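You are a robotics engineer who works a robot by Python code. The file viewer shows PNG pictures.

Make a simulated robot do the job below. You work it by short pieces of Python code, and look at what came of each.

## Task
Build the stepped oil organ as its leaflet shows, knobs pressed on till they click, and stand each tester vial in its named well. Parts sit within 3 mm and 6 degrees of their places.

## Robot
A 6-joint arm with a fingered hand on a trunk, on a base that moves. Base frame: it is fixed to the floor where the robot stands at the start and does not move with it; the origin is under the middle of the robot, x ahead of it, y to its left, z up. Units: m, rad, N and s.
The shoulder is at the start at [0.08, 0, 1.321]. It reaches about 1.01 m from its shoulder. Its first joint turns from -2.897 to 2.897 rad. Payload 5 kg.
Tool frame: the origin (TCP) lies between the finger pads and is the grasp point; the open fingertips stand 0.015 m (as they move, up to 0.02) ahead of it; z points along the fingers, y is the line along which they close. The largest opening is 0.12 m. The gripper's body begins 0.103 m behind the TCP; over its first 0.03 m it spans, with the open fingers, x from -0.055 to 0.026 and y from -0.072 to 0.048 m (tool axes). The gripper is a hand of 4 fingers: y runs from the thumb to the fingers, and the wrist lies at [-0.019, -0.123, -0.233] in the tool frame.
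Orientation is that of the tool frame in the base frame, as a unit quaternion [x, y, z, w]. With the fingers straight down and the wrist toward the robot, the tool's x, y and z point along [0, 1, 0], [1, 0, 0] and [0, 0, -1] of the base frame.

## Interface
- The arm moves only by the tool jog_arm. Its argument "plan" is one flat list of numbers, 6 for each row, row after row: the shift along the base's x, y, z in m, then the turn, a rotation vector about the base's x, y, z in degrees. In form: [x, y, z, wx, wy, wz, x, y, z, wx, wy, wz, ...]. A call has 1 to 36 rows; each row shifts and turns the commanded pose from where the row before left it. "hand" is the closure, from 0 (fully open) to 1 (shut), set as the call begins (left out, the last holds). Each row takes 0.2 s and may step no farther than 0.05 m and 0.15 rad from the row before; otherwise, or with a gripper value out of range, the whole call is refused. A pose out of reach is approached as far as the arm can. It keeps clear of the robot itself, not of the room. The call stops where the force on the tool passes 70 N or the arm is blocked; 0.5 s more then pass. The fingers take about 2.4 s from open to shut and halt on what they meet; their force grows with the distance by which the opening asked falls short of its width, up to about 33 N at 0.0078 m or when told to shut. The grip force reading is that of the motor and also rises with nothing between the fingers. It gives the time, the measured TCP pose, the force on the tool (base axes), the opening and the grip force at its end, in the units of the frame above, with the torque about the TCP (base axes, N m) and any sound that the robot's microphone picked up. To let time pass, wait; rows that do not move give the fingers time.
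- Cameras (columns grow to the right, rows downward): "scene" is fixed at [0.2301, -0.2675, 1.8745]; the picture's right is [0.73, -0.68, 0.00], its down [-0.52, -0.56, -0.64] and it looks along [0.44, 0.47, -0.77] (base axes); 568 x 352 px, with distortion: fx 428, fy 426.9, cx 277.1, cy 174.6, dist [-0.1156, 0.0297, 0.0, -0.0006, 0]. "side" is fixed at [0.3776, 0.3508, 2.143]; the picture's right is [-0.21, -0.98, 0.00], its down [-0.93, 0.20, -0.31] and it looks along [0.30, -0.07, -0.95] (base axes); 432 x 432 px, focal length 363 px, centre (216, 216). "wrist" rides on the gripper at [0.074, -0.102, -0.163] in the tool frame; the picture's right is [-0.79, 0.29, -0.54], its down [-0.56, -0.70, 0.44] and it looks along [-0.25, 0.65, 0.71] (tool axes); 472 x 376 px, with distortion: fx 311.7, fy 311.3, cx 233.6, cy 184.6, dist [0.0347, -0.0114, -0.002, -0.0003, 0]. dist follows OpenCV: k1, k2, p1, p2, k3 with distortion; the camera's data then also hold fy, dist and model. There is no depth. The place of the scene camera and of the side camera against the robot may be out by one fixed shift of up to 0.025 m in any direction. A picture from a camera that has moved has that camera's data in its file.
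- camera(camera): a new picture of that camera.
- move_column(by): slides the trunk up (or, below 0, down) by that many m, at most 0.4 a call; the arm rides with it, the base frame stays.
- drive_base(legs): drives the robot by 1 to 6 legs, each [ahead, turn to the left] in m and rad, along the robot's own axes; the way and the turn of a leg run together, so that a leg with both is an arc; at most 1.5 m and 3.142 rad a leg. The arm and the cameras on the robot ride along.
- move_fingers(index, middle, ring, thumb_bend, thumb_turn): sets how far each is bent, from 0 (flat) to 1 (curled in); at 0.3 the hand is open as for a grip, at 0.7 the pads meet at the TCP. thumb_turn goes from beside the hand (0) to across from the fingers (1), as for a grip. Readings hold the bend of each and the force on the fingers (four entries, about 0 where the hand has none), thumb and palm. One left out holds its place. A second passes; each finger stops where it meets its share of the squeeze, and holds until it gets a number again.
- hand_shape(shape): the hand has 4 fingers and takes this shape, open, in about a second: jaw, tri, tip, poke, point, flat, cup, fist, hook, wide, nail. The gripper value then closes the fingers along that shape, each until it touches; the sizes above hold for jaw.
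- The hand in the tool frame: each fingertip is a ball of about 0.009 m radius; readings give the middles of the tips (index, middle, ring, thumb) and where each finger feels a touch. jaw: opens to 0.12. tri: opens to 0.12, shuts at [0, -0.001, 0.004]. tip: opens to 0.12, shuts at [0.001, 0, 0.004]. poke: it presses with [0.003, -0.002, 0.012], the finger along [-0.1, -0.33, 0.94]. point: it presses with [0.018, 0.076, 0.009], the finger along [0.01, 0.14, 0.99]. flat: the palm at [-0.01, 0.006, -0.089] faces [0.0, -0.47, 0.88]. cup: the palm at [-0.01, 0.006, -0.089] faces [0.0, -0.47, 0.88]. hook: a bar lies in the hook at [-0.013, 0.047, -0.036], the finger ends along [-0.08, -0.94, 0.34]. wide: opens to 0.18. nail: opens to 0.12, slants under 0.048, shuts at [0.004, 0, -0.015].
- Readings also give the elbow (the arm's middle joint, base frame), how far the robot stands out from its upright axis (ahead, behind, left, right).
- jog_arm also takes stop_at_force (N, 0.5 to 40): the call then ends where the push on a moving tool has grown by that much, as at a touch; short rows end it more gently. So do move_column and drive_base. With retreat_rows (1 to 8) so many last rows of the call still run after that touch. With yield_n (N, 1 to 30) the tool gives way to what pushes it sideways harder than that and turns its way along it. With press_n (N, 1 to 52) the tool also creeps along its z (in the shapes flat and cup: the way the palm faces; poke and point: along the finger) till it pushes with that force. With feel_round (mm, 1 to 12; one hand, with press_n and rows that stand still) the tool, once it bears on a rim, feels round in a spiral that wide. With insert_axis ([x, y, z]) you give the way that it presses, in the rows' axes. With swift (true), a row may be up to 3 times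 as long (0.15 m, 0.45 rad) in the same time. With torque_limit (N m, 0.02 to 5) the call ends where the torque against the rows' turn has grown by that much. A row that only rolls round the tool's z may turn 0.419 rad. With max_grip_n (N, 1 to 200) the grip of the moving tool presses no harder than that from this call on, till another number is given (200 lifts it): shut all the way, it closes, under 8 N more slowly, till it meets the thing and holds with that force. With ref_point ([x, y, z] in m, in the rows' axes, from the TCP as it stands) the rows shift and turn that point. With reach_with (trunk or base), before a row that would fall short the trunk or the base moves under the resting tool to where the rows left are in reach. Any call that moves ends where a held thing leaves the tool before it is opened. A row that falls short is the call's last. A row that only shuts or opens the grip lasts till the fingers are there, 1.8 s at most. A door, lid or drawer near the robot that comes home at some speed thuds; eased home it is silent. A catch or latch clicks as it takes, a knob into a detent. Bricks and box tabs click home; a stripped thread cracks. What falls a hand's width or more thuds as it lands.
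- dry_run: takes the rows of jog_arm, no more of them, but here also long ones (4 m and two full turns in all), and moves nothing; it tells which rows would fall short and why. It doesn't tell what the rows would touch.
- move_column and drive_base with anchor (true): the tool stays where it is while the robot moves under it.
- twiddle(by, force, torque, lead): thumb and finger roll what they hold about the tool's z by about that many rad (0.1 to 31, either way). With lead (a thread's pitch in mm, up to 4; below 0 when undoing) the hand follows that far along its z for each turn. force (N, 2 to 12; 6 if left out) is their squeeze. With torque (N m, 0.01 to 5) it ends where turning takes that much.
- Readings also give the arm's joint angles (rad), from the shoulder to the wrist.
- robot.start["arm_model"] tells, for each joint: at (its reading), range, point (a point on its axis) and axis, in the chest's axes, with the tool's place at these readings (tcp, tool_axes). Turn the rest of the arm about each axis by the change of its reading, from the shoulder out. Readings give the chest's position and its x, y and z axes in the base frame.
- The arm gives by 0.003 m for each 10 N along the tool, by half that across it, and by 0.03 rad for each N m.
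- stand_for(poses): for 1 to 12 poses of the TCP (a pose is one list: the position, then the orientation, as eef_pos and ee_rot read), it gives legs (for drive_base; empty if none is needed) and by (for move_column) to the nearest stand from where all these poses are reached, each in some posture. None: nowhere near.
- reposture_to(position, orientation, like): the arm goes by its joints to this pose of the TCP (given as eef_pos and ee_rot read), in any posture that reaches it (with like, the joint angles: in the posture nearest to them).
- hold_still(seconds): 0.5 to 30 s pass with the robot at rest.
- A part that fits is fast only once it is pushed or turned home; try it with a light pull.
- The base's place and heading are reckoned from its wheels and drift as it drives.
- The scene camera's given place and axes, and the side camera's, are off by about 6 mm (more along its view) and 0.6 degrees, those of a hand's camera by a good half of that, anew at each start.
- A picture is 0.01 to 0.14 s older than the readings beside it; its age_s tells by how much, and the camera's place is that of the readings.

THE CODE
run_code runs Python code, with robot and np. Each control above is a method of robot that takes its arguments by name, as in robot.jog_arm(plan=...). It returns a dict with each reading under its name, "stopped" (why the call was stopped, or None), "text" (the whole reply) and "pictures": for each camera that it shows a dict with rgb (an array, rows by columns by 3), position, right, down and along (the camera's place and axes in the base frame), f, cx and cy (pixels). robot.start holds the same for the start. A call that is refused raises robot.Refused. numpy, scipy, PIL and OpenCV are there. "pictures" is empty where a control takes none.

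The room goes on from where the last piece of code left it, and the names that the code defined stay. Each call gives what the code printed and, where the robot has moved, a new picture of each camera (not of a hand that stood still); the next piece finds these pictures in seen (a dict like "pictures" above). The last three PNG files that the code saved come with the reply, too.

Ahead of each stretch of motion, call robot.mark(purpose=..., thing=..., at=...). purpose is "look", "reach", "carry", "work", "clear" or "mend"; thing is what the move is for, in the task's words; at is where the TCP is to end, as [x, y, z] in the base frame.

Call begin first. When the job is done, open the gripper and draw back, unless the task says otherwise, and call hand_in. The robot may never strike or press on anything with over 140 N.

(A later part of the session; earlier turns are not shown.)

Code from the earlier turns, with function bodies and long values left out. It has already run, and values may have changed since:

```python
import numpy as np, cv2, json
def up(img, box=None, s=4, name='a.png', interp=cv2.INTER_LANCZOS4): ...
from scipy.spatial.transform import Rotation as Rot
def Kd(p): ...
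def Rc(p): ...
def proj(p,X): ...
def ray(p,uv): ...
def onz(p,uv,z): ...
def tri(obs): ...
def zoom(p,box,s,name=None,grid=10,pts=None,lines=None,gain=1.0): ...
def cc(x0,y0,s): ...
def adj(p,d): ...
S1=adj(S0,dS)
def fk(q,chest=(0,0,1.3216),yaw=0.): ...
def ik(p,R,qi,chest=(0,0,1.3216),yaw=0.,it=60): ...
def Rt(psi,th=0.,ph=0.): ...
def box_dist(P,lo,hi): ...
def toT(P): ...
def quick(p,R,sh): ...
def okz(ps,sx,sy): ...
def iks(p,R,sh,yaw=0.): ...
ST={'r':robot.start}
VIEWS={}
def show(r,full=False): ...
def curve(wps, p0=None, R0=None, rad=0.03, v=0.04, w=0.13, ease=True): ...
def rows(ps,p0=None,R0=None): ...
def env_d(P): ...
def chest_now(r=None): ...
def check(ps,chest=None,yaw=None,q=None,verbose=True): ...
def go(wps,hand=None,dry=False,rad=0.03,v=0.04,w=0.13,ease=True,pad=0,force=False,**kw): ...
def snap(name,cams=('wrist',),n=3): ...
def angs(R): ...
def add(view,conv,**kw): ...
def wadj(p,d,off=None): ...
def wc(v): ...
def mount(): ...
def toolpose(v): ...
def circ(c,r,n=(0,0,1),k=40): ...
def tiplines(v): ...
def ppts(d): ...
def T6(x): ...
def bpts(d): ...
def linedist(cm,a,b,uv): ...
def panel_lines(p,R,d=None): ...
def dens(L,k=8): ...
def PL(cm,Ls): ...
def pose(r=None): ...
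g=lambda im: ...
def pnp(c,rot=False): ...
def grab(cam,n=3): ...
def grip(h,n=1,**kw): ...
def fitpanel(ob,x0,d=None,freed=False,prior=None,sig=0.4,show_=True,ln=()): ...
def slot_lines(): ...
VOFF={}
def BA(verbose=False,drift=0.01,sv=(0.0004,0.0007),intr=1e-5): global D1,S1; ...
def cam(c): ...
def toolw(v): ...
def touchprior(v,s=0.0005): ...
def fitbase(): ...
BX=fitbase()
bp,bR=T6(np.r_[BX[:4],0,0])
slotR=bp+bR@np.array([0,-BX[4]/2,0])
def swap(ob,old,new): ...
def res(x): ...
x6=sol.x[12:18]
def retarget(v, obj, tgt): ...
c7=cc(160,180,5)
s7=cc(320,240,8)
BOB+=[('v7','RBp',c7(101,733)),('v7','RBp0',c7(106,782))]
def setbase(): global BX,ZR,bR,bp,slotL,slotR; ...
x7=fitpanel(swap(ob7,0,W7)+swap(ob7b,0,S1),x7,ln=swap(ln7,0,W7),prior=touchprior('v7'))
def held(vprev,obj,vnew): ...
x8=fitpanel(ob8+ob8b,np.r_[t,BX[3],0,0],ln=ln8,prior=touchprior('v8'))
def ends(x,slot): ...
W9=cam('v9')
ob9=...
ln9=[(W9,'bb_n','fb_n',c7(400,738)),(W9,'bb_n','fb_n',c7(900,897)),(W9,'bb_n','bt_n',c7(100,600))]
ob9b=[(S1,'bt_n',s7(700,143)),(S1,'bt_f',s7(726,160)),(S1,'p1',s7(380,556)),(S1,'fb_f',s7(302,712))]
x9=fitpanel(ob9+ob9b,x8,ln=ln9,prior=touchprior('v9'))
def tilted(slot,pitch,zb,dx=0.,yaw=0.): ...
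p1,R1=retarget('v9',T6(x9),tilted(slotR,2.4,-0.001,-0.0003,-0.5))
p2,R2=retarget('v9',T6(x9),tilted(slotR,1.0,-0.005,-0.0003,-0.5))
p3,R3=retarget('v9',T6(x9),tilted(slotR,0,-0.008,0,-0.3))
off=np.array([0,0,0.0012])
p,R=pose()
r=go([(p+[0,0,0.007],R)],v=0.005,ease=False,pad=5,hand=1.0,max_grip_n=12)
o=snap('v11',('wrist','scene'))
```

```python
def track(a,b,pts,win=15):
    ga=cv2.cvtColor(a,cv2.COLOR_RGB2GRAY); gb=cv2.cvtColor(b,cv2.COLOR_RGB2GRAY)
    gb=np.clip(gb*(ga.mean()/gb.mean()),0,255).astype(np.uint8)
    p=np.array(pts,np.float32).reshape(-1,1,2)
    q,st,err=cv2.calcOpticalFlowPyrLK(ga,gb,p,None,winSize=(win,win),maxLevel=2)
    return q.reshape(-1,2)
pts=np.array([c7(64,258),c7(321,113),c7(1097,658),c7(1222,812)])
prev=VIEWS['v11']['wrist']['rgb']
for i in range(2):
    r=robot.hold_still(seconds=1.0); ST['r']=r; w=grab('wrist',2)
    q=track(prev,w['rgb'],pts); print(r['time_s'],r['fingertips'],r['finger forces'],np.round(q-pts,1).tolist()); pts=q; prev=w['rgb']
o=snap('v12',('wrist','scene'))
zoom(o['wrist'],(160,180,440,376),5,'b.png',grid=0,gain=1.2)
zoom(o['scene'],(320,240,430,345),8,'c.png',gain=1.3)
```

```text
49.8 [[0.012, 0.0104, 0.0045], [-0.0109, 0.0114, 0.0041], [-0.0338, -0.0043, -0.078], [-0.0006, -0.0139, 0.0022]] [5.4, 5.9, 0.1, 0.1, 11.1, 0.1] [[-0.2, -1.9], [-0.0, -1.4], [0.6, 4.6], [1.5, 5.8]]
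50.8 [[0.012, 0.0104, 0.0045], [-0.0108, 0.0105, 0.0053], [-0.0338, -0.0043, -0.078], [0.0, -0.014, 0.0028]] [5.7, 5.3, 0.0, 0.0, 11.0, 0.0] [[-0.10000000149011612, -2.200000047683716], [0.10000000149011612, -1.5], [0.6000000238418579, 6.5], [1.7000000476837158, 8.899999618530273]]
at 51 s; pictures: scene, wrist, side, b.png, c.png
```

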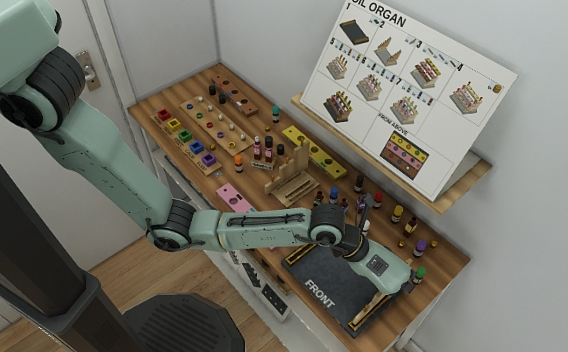

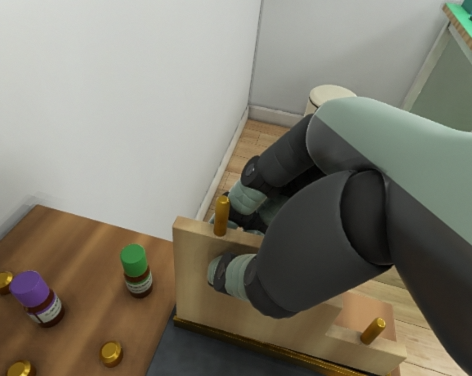

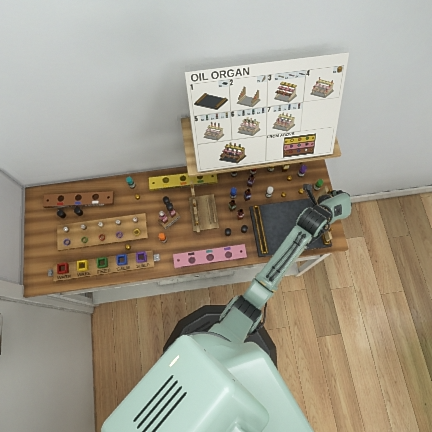

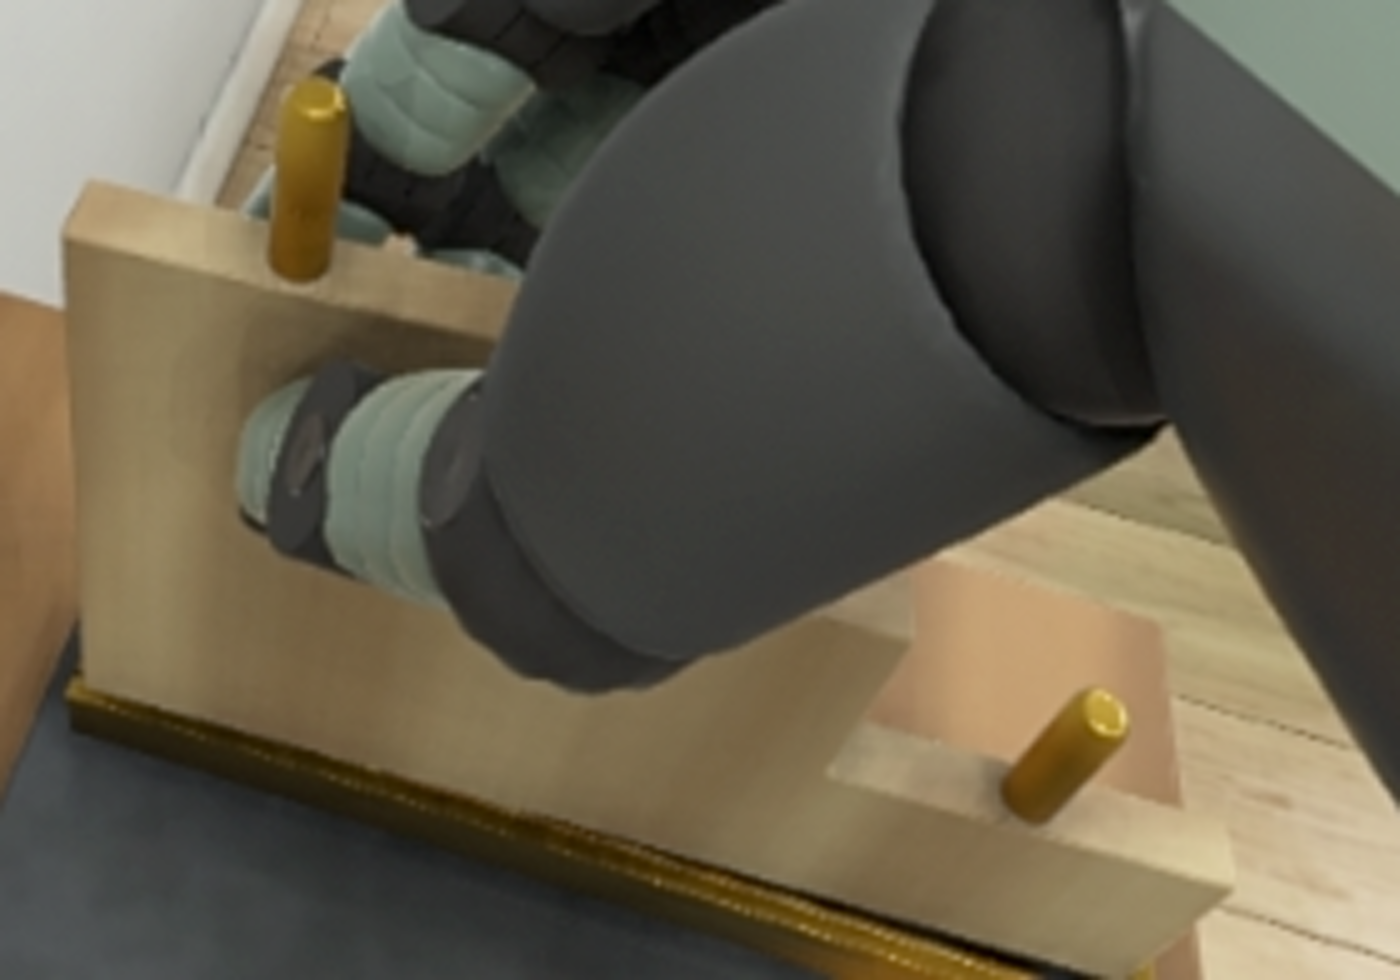

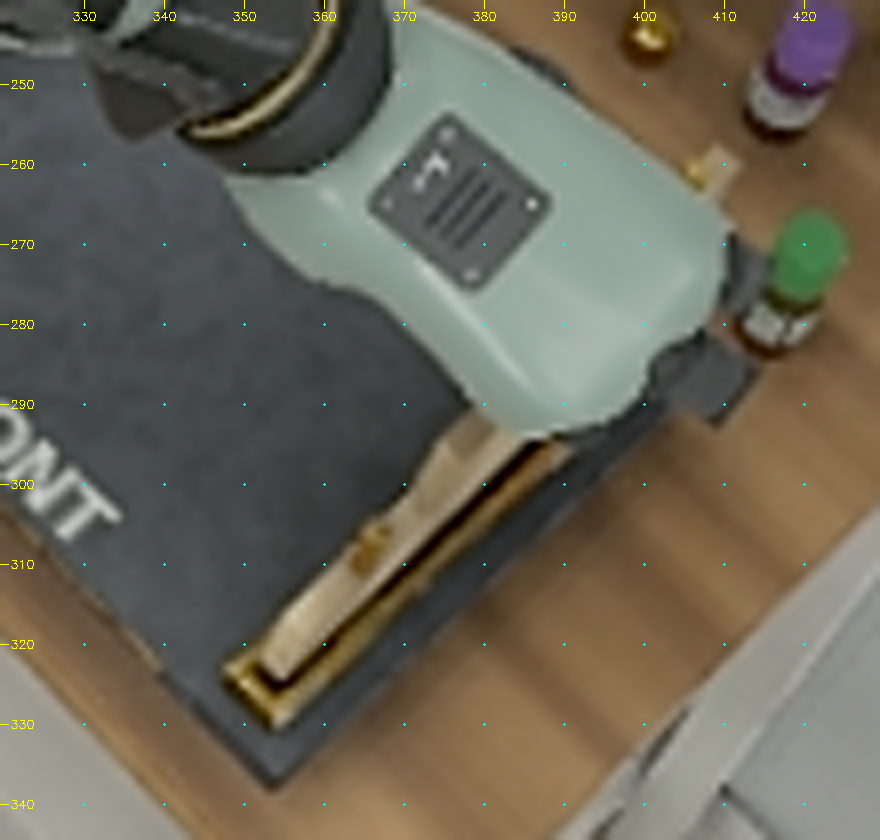

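```python
for v_ in ('v10','v11','v12'): VOFF[v_]=VOFF['v7']
BOB+=[('v11','RFm',c7(1148,908)),('v11','RBp',c7(68,693)),('v11','RBp0',c7(72,733)),('v10','RFm',c7(1160,887)),('v10','RBp',c7(64,677)),('v10','RBp0',c7(66,715))]
BOB=[o for o in BOB if o[0]!='v6']
setbase()
def fp(v,pk,lns,x0,extra=()):
    W=cam(v); return fitpanel([(W,k,c7(*xy)) for k,xy in pk.items()]+list(extra),x0,ln=[(W,a,b,c7(*xy)) for a,b,xy in lns],prior=touchprior(v))
x11=fp('v11',dict(bt_n=(64,258),bt_f=(84,200),p3=(321,113),bb_n=(90,682),t2_n=(913,603),i1_n=(830,733),p1=(1097,658),t1_f=(1213,753),t1_n=(1222,812),fb_n=(1108,903)),[('bb_n','fb_n',(550,790))],x9); ends(x11,slotR)
x12=fp('v12',dict(bt_n=(62,235),bt_f=(91,180),p3=(317,100),bb_n=(87,677),t2_n=(910,640),t2_f=(915,570),i1_n=(826,775),p1=(1107,712),t1_f=(1227,824),t1_n=(1233,888)),[('bb_n','fb_n',(900,901))],x9); ends(x12,slotR)
zoom(VIEWS['v10']['wrist'],(160,280,440,376),5,'a.png',grid=0,gain=1.2,lines=PL(cam('v10'),[slot_lines()[1],slot_lines()[3]]))
zoom(VIEWS['v12']['scene'],(330,250,420,345),9,'b.png',grid=0,gain=1.3,lines=PL(S1,panel_lines(*T6(x12))+[slot_lines()[1]]))
```

```text
[ 0.6994  0.0036  0.8211 -0.0576  0.2368  0.0211  0.1851  0.0148  0.28    0.2   ] -3.2979750662247076 [-0.4  0.   0.3 -0.1  0.6 -0.2  0.4 -0.7 -0.2 -0.3  0.4  0.   0.2 -0.2 -0.5 -0.1  0.5  0.2  0.1 -0.2 -0.4  0.7 -0.3 -0.3  0.7 -0.   0.6  0.3 -0.1 -0.8 -0.9
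 -0.5  0.1 -0.3 -0.8  0.2 -0.4  0.3  0.1 -0.5  0.  -0.9 -0.   0.8 -0.1  0.5  0.4 -0.4  0.  -0.7 -0.   0.4 -0.5  0.1  0.6 -0.5 -0.3 -0.9 -0.4  1.  -1.4 -0.5
 -0.4  0.3  0.7  0.2  2.3  1.8 -0.2  1.7  0.5  0.  -0.4 -2.1 -0.7 -0.6 -0.6 -2.   0.4  0.9  0.6  0.8  1.   0.1 -0.1  0.3  0.7  0.1  0.7 -0.7  0.   0. ]
[ 0.6926 -0.1146  0.8211] [0.7062 0.1218 0.8211] 0.8359162928611222
p [ 0.6942 -0.1168  0.8406] ypr [ 2.16 -0.41  1.82] dims [] sd mm [0.2 0.4 0.5] [0.18 0.17 0.32] res [ 0.  -0.7  0.5 -0.2 -0.4  0.6 -0.   0.7  0.7  0.2 -0.1 -0.8 -0.4  0.1 -1.1 -0.4  0.   0.2  0.7  0.3  1.2 -1.5]
back [1.3 6.1 5.3]
front [  2.1 -10.4   4. ]
p [ 0.6945 -0.1115  0.8416] ypr [-1.97 -0.03  2.86] dims [] sd mm [0.2 0.3 0.5] [0.16 0.2  0.23] res [ 0.4 -0.9  0.  -0.4 -0.4  0.2  0.2  0.2  0.9  0.3 -0.5  1.8  0.2 -1.  -0.8  0.1 -0.4 -0.4  0.7 -0.3 -1.8 -1.4]
back [1.7 5.2 5.8]
front [1.8 1.1 5.7]
at 51 s; pictures: a.png, b.png
```

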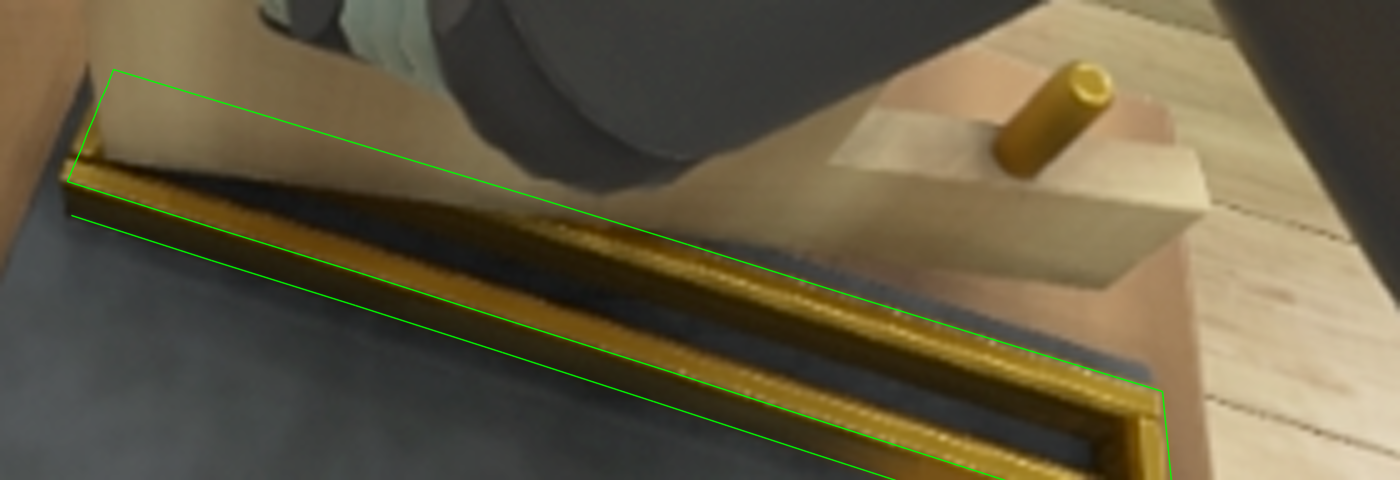

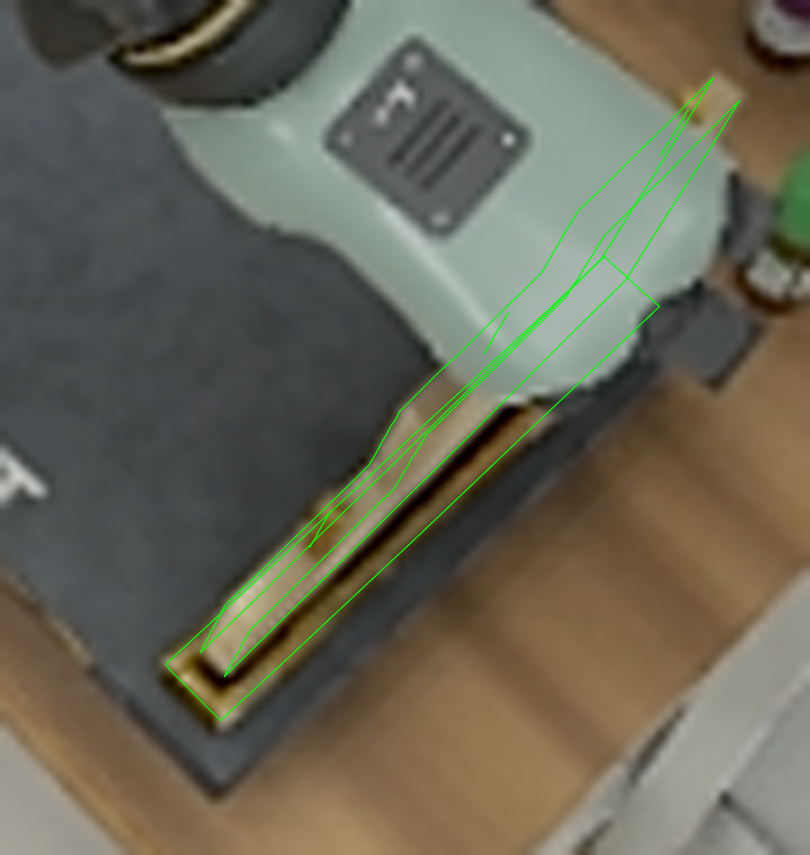

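```python
robot.mark(purpose='carry',thing='first stepped side',at=[0.741,-0.119,0.922])
xp=x12+(x12-x11)*0.42; xp[0]-=0.0006; xp[1]+=0.0006; ends(xp,slotR)
p1,R1=retarget('v12',T6(xp),tilted(slotR,0,0.004))
p2,R2=retarget('v12',T6(xp),tilted(slotR,0,-0.0165))
ps=[(p1,R1)]+[(p1+(p2-p1)*f,R1) for f in (0.22,0.44,0.66,0.86,1.0)]
check(ps); r=show(robot.jog_arm(plan=rows(ps),stop_at_force=5)); print(r['fingertips'],pose()[0]-p2)
o=snap('v13',('wrist','scene'))
zoom(o['wrist'],(160,180,440,376),5,'b.png',grid=0,gain=1.2)
zoom(o['scene'],(320,240,430,345),8,'c.png',gain=1.3)
```

```text
back [1.1 5.3 6. ]
front [1.1 6.6 6.4]
rows 6 ikerr 0.0000 maxdq 0.06 limit margin 0.98 min|q6| 0.90 leaflet 0.059 wall 0.267 arm-table 0.229 q [ 1.19  0.24  0.    1.54 -0.24 -0.9   1.  ]
t 52.3 stop: None p [ 0.7416 -0.1196  0.9215] ang [-90.55  30.66   7.07] F [0.4, 0.7, 1.1] T [-0.03, -0.05, -0.01] w 0.0041 gf 11.6
    touch : [[0.0136, 0.0041, 0.0045], [-0.0112, 0.0029, 0.0037], None, [0.0, -0.0071, 0.0036]]
    joints allow a turn about the tool's z of : [2.443, -3.316]
[[0.012, 0.0104, 0.0045], [-0.0111, 0.0088, 0.0049], [-0.0338, -0.0043, -0.078], [0.0, -0.014, 0.0028]] [0.0001 0.001  0.0009]
at 52 s; pictures: scene, wrist, side, b.png, c.png
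```

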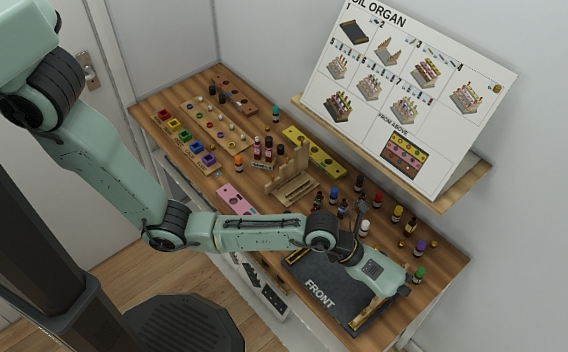

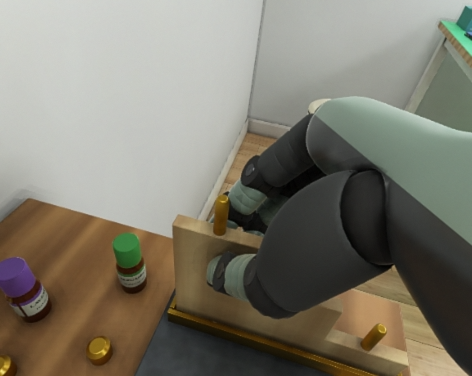

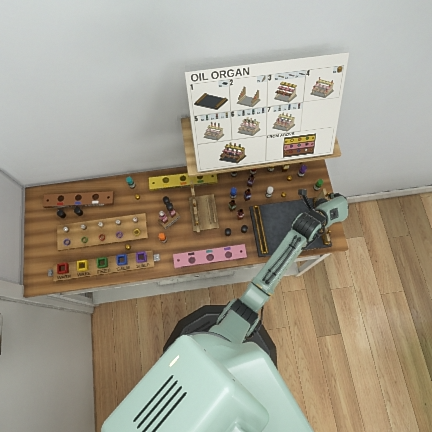

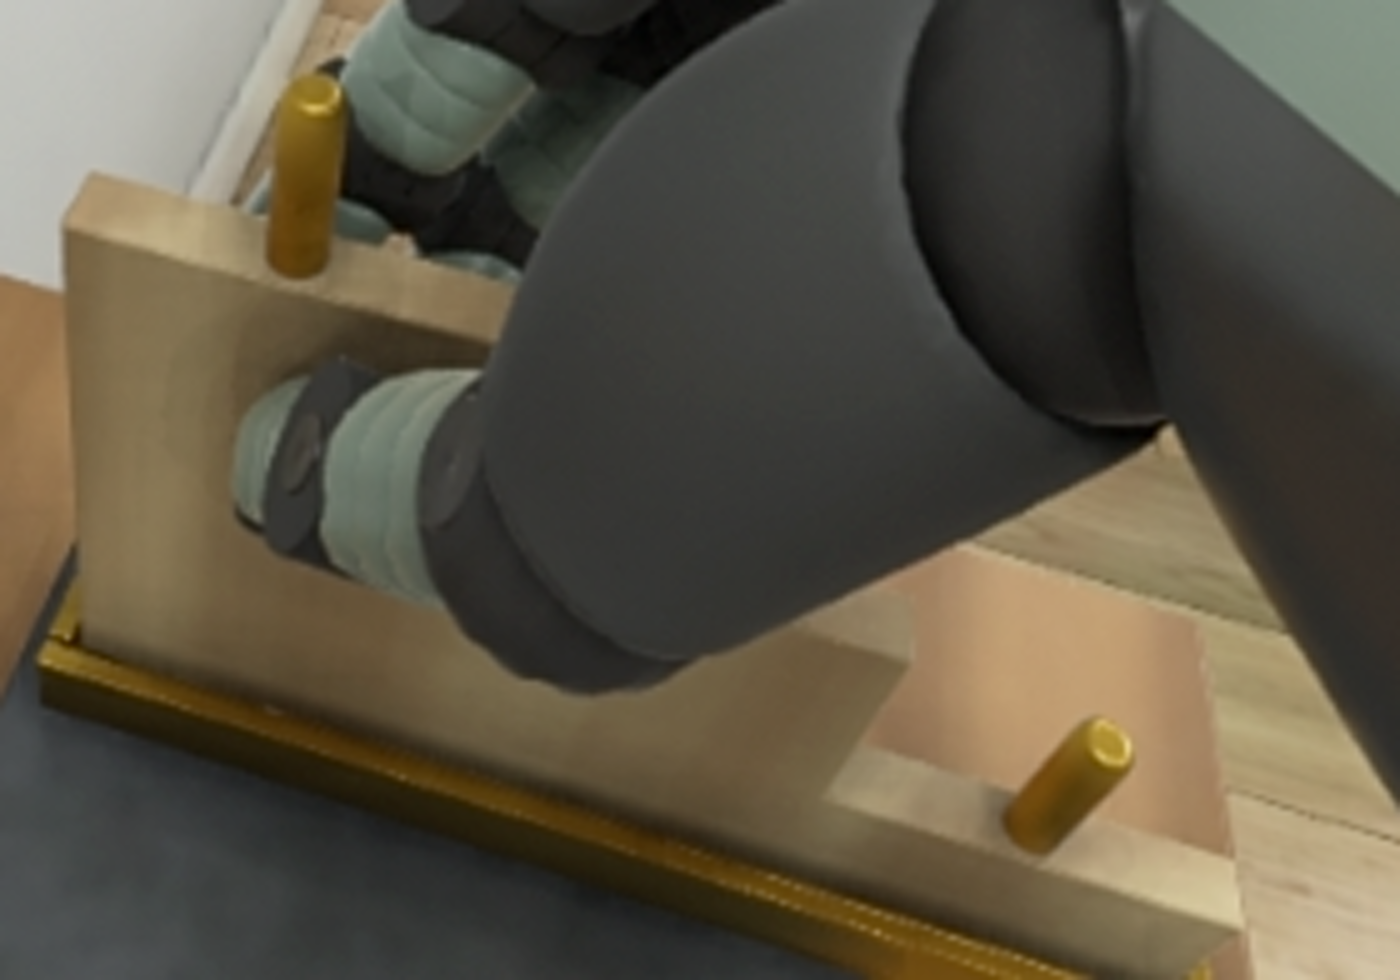

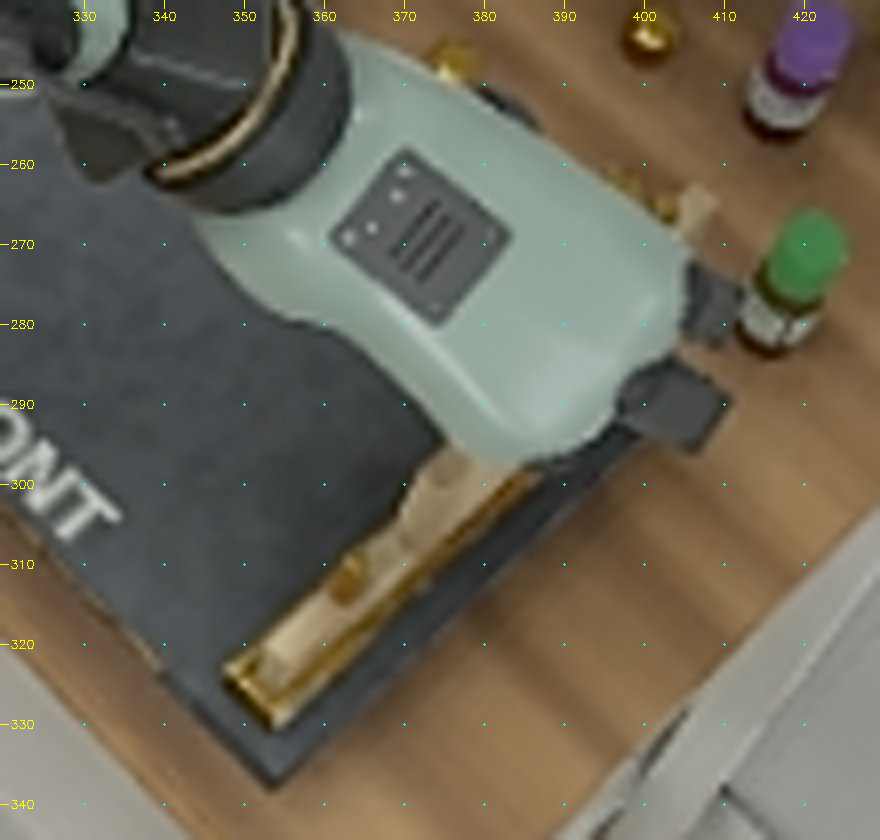

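```python
robot.mark(purpose='work',thing='first stepped side, press home',at=[0.7416,-0.1196,0.919])
p,R=pose()
r=show(robot.jog_arm(plan=[0,0,-0.0012,0,0,0]*3+[0]*12,stop_at_force=7)); print(pose()[0]-p,r['fingertips'])
o=snap('v14',('wrist',))
q=track(VIEWS['v13']['wrist']['rgb'],o['wrist']['rgb'],np.array([c7(64,225),c7(317,95),c7(1110,742),c7(40,660)])); print(q-np.array([c7(64,225),c7(317,95),c7(1110,742),c7(40,660)]))
```

```text
t 53.5 stop: None p [ 0.7403 -0.1215  0.9204] ang [-90.41  30.94   7.15] F [-0.9, 0.9, 3.9] T [-0.01, -0.05, 0.01] w 0.0043 gf 11.9
    mean force : [-0.4, 0.47, 4.76]
    touch : [[0.0134, 0.0039, 0.0039], [-0.0112, 0.0033, 0.0042], None, [0.0001, -0.0068, 0.0039]]
    joints allow a turn about the tool's z of : [2.443, -2.967]
[-0.0013 -0.002  -0.0011] [[0.012, 0.0104, 0.0045], [-0.0111, 0.0088, 0.0049], [-0.0338, -0.0043, -0.078], [0.0013, -0.0145, 0.0033]]
[[-0.2965 -0.914 ]
 [ 0.0124 -0.9173]
 [ 0.7174 -0.5365]
 [ 0.126   0.3029]]
at 54 s; pictures: scene, wrist, side
```

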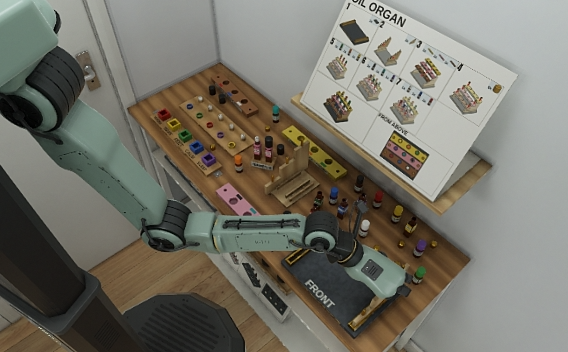

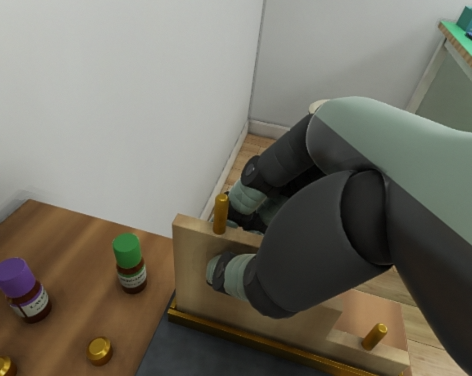

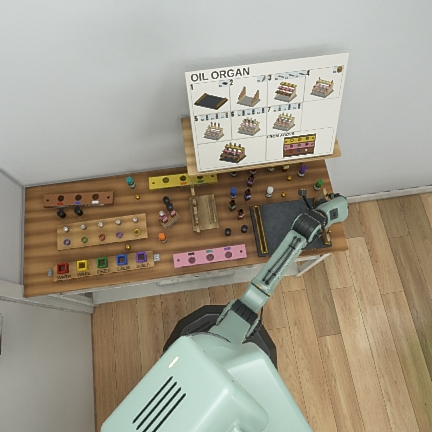

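```python
for k in VIEWS:
    o=VIEWS[k]; r=o['r']
    print(k,'snap',toolpose(k)[0],'eef-snap',np.round((np.array(r['eef_pos'])-toolpose(k)[0])*1000,1),'reply-snap',np.round((o['p']-toolpose(k)[0])*1000,1),'fk-snap',np.round((fk(np.array(r['joint angles']),*chest_now(r))[0]-toolpose(k)[0])*1000,1),r['chest position'],angs(toolpose(k)[1]))
print(toolpose(seen['wrist'])[0],toolpose(robot.camera(camera='wrist')['pictures']['wrist'])[0])
```

```text
v0 snap [ 0.6694 -0.2503  1.1011] eef-snap [ 0.8 -0.2 -1.1] reply-snap [ 0.8 -0.2 -1.1] fk-snap [-0.7 -0.1  0.8] [-0.0006, -0.0004, 1.3216] [-0.05 -0.05  0.03]
v1 snap [0.6782 0.0503 1.0197] eef-snap [-0.2  1.   1.4] reply-snap [-0.2  1.   1.4] fk-snap [0.1 1.1 1.7] [-0.0002, 0.0001, 1.4493] [-80.42  25.11  -0.03]
v2 snap [0.6814 0.058  1.0206] eef-snap [ 0.5  0.6 -0.7] reply-snap [ 0.5  0.6 -0.7] fk-snap [1.2 1.1 1.7] [0.2318, 0.3689, 1.4506] [-79.56  24.99  -0.01]
v3 snap [0.785  0.2879 0.9847] eef-snap [-1.7 -0.7  0.3] reply-snap [-1.7 -0.7  0.3] fk-snap [ 0.6 -0.1  2.7] [0.2319, 0.369, 1.4506] [-92.7   35.     0.26]
v4 snap [0.8742 0.2865 0.907 ] eef-snap [-0.9 -1.2  0.1] reply-snap [-0.9 -1.2  0.1] fk-snap [-1.5 -0.3 -0.1] [0.2306, 0.368, 1.4486] [-93.34  34.91  -0.18]
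v5 snap [0.8734 0.2859 0.9087] eef-snap [0.5 0.3 1.6] reply-snap [0. 0. 0.] fk-snap [ 0.1 -0.8  0.4] [0.2318, 0.3673, 1.4493] [-93.33  35.11  -0.11]
v6 snap [ 0.7399 -0.1151  0.9571] eef-snap [-1.  -1.8  0.5] reply-snap [0. 0. 0.] fk-snap [ 0.1 -2.9  2.3] [0.2317, 0.3673, 1.4493] [-93.24  35.23  -0.26]
v7 snap [ 0.7417 -0.123   0.9441] eef-snap [0.1 0.2 0.2] reply-snap [0. 0. 0.] fk-snap [-0.2 -0.6  0. ] [0.2318, 0.3673, 1.4493] [-82.04  36.21   8.98]
v8 snap [ 0.7396 -0.1202  0.9398] eef-snap [-0.2 -0.4  0.1] reply-snap [0. 0. 0.] fk-snap [-0.2  0.3  0.4] [0.2318, 0.3672, 1.4493] [-85.03  33.71   6.35]
v9 snap [ 0.7436 -0.1198  0.9365] eef-snap [-1.  -0.4  0.6] reply-snap [0. 0. 0.] fk-snap [-0.4 -0.4  0.3] [0.2314, 0.3678, 1.4494] [-88.02  29.57   4.86]
v10 snap [ 0.7435 -0.1209  0.9384] eef-snap [-0.8  0.2 -1. ] reply-snap [0. 0. 0.] fk-snap [-2.7  0.6  0.1] [0.2293, 0.3692, 1.4499] [-92.84  30.51   3.4 ]
v11 snap [ 0.7428 -0.1209  0.9428] eef-snap [ 1.   0.4 -0.5] reply-snap [0. 0. 0.] fk-snap [-0.  -1.3  1.8] [0.2313, 0.3673, 1.4499] [-92.89  30.52   3.31]
v12 snap [ 0.7428 -0.1209  0.9428] eef-snap [ 1.   0.4 -0.6] reply-snap [0. 0. 0.] fk-snap [-0.  -1.3  1.8] [0.2313, 0.3673, 1.4499] [-92.89  30.52   3.31]
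v13 snap [ 0.7416 -0.1196  0.9215] eef-snap [ 0.7 -1.  -0.4] reply-snap [0. 0. 0.] fk-snap [-1.1 -1.5  0.5] [0.2311, 0.3674, 1.4499] [-90.55  30.66   7.07]
v14 snap [ 0.7403 -0.1215  0.9204] eef-snap [0.6 1.  0.2] reply-snap [0. 0. 0.] fk-snap [0.6 1.4 0.1] [0.2312, 0.3691, 1.4496] [-90.41  30.94   7.15]
[ 0.7403 -0.1215  0.9204] [ 0.7403 -0.1215  0.9204]
at 54 s; pictures: none, as the robot has not moved
```

```python
def meas(r=None):
    r=r or ST['r']
    if 'wrist' not in r.get('pictures',{}): r.setdefault('pictures',{})['wrist']=robot.camera(camera='wrist')['pictures']['wrist']
    p,R=toolpose(r['pictures']['wrist']); return (p+np.array(r['eef_pos']))/2,R
for k,o in VIEWS.items():
    d=(np.array(o['r']['eef_pos'])-toolpose(k)[0])/2
    o['wrist']=dict(o['wrist']); o['wrist']['position']=o['wrist']['position']+d
    if k in VOFF: VOFF[k]=VOFF[k]-np.r_[d,0,0,0]
CMD={'p':meas()[0]-[0,0,0.0013],'R':meas()[1]}
def pose(r=None): return CMD['p'].copy(),CMD['R'].copy()
def show(r,full=False):
    ST['r']=r; p,R=meas(r)
    print('t',r['time_s'],'stop:',r['stopped'],'p',p,'ang',angs(R),'F',r['ft_force'],'T',r['wrist_torque'],'w',r['gripper_width'],'gf',r['gripper_force'])
    for k in r:
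        if k not in robot.start and k!='pictures' and not k.startswith('joints allow') and not k.startswith('stopped in'): print('   ',k,':',r[k])
    if full: print(r['text'])
    return r
def run(ps,pad=0,**kw):
    pl=rows(ps)+[0.]*6*pad
    while pl:
        r=robot.jog_arm(plan=pl[:216],**kw); pl=pl[216:]; show(r)
        if r['stopped']: break
    if r['stopped'] or 'press_n' in kw or 'yield_n' in kw: CMD['p'],CMD['R']=meas()
    elif ps: CMD['p'],CMD['R']=ps[-1][0].copy(),ps[-1][1].copy()
    print('    meas-cmd',np.round((meas()[0]-CMD['p'])*1000,1),np.round(np.degrees(Rot.from_matrix(meas()[1]@CMD['R'].T).as_rotvec()),2))
    return r
def go(wps,hand=None,dry=False,rad=0.03,v=0.04,w=0.13,ease=True,pad=0,pre=0,force=False,**kw):
    ps=[pose()]*pre+curve(wps,rad=rad,v=v,w=w,ease=ease); log,q=check(ps)
    if dry: return ps
    if not force: assert log[:,0].max()<0.002 and log[:,4].min()>0.004 and log[:,5].min()>0.004 and log[:,6].min()>0.03,'path check failed'
    if hand is not None: kw['hand']=float(hand)
    return run(ps,pad,**kw)
def snap(name,cams=('wrist',),n=3):
    p,R=meas(); o={'p':p,'R':R,'cmd':pose(),'r':{k:v for k,v in ST['r'].items() if k!='pictures'}}
    for c in cams: o[c]=grab(c,n)
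    o['wrist']['position']=o['wrist']['position']+(p-toolpose(o['wrist'])[0])
    VIEWS[name]=o; return o
def retarget(v,obj,tgt):
    pw,Rw=toolw(v); po,Ro=obj; pt,Rt_=tgt; Q=Rt_@Ro.T
    pn=pt+Q@(pw-po); p,R=VIEWS[v]['cmd']
    return p+(pn-pw),Q@R
_BA=BA
def BA(verbose=False,**kw): return _BA(verbose,**{**dict(sv=(0.0007,0.0007)),**kw})
BA(['pL2','pL3'])
p,R=pose()
robot.mark(purpose='clear',thing='first stepped side',at=[0.71,-0.09,1.0])
r=go([(p+[-0.012,0,0.035],R,0.015),(np.array([0.715,-0.07,1.005]),Rt(-93,30))],hand=0.76,pre=2,v=0.03,max_grip_n=200)
o=snap('v15',('wrist','scene','side'))
zoom(o['wrist'],(100,130,440,376),4,'a.png',grid=20,gain=1.2)
zoom(o['scene'],(320,240,430,345),8,'b.png',gain=1.3)
```

```text
cost 67.0 hand-eye [-0.0002  0.002  -0.0008 -0.0088 -0.0021 -0.0008] sd [0.0008 0.0008 0.0019 0.0014 0.0016 0.0017] drift [-0.0006  0.0027 -0.0008] intr [ 0. -0.  0.]
D 51 rms 0.24  [('pR3', [0.0, -0.9])]
S 57 rms 0.17  []
v0 12 rms 0.21 [ 0.  -0.1 -0.2 -0.1  0.1 -0. ] []
v1 11 rms 0.23 [-0.   0.1  0.5  0.  -0.3  0. ] []
v2 12 rms 0.19 [ 0.1  0.6  0.2  0.1 -0.1  0.2] []
v3 23 rms 0.16 [ 0.1 -0.7  0.2 -0.2  0.1 -0.3] []
v4 14 rms 0.21 [-0.6  0.5  0.1 -0.  -0.1  0.3] []
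v6 6 rms 0.37 [ 0.6 -0.2 -0.5 -0.   0.  -0.4] []
v7 4 rms 0.22 [-0.2 -0.2 -0.3  0.   0.3 -0. ] []
pL2 [0.8251 0.3451 0.9135] [1.  1.3 2. ]
pL3 [0.8832 0.3413 0.9538] [1.1 1.3 2. ]
rows 8 ikerr 0.0000 maxdq 0.11 limit margin 0.68 min|q6| 0.89 leaflet 0.065 wall 0.269 arm-table 0.227 q [ 1.2   0.21  0.    1.88 -0.12 -1.3   0.91]
t 57.9 stop: None p [ 0.7173 -0.0697  1.0033] ang [-93.23  30.03  -0.09] F [0.1, -0.4, -0.3] T [-0.03, 0.01, -0.03] w 0.028 gf 0.1
    meas-cmd [ 2.3  0.3 -1.7] [ 0.07 -0.04 -0.19]
at 58 s; pictures: scene, wrist, side, a.png, b.png
```

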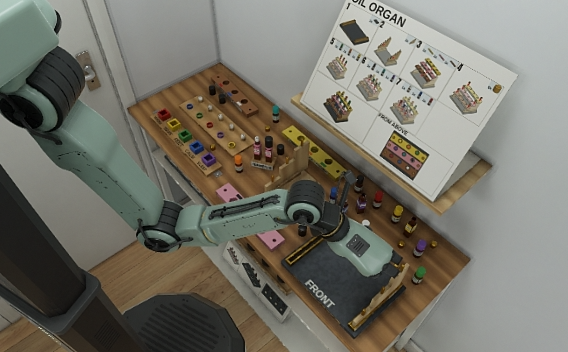

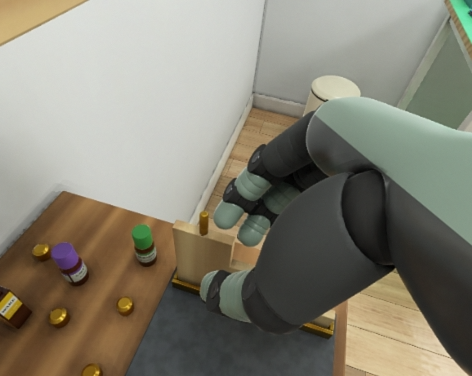

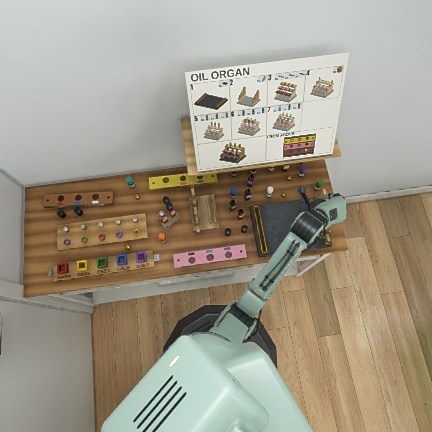

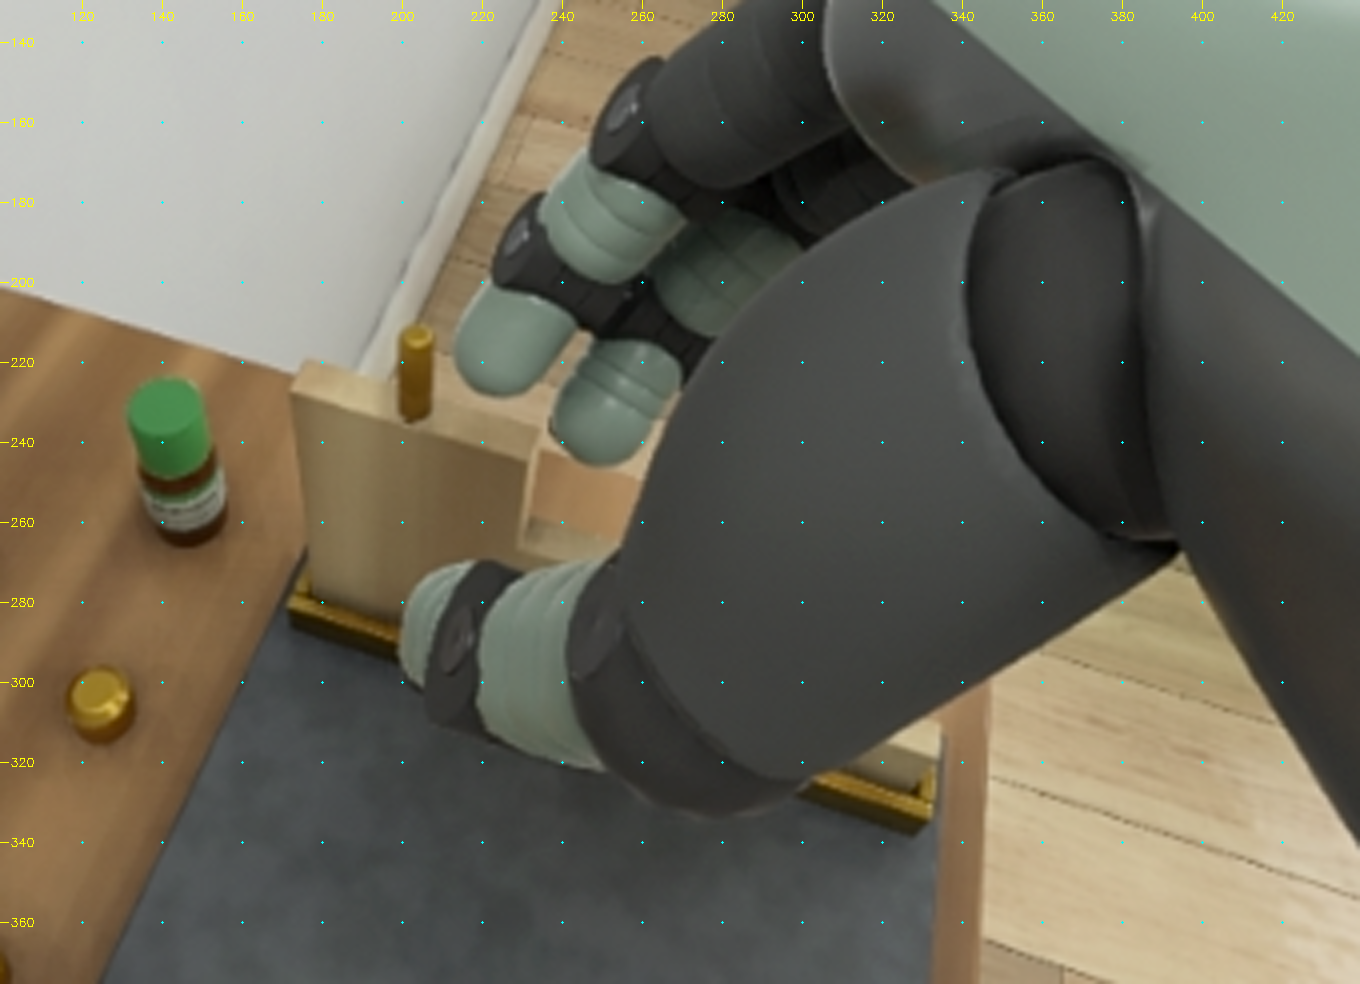

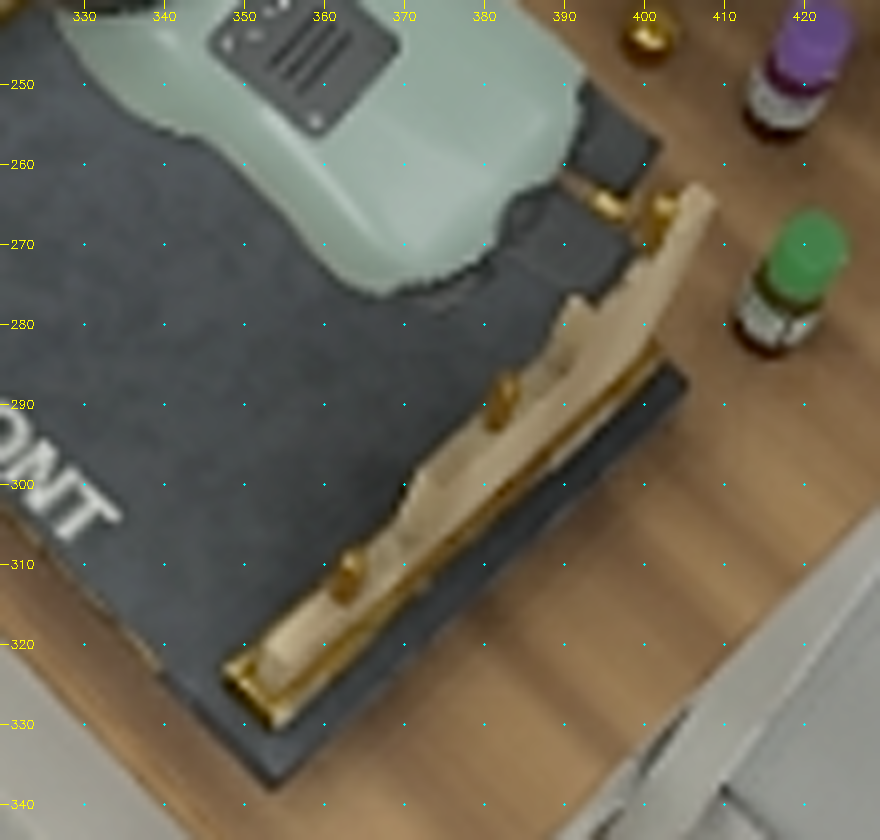

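```python
gp=np.array([0.871,0.3421,0.9085]); Rg=Rt(-93.5,30)
robot.mark(purpose='reach',thing='second stepped side',at=gp.tolist())
r=go([(np.array([0.765,0.25,1.0]),Rg,0.05),(gp-Rg[:,2]*0.075+[-0.01,0,0],Rg,0.02),(gp-Rg[:,2]*0.03,Rg)],v=0.04)
r=go([(gp,Rg)],v=0.015,pad=1); print(r['finger forces'])
o=snap('v16',('wrist','scene'))
zoom(o['wrist'],(160,180,440,376),5,'a.png',grid=0,gain=1.2)
zoom(o['wrist'],(100,20,400,220),4,'b.png',grid=20,gain=1.2)
```

```text
rows 15 ikerr 0.0000 maxdq 0.11 limit margin 0.34 min|q6| 1.31 leaflet 0.048 wall 0.175 arm-table 0.218 q [ 0.14  0.14  0.    1.76 -0.75 -1.57  1.86]
t 61.3 stop: None p [0.8571 0.3425 0.9327] ang [-93.74  30.02   0.02] F [-1.1, 0.0, 0.2] T [-0.01, 0.03, 0.0] w 0.028 gf 0.0
    meas-cmd [ 1.1 -0.5 -1.7] [-0.02 -0.02 -0.25]
rows 2 ikerr 0.0000 maxdq 0.06 limit margin 0.47 min|q6| 1.50 leaflet 0.065 wall 0.160 arm-table 0.208 q [ 0.15  0.17  0.    1.65 -0.75 -1.5   1.92]
t 62.3 stop: None p [0.8717 0.3441 0.9065] ang [-93.73  30.01   0.09] F [-0.1, 0.3, 0.1] T [0.0, 0.01, 0.0] w 0.028 gf 0.0
    meas-cmd [ 0.7  2.  -2. ] [-0.08 -0.   -0.27]
[0.1, 0.0, 0.0, 0.1, 0.1, 0.0]
at 62 s; pictures: scene, wrist, side, a.png, b.png
```

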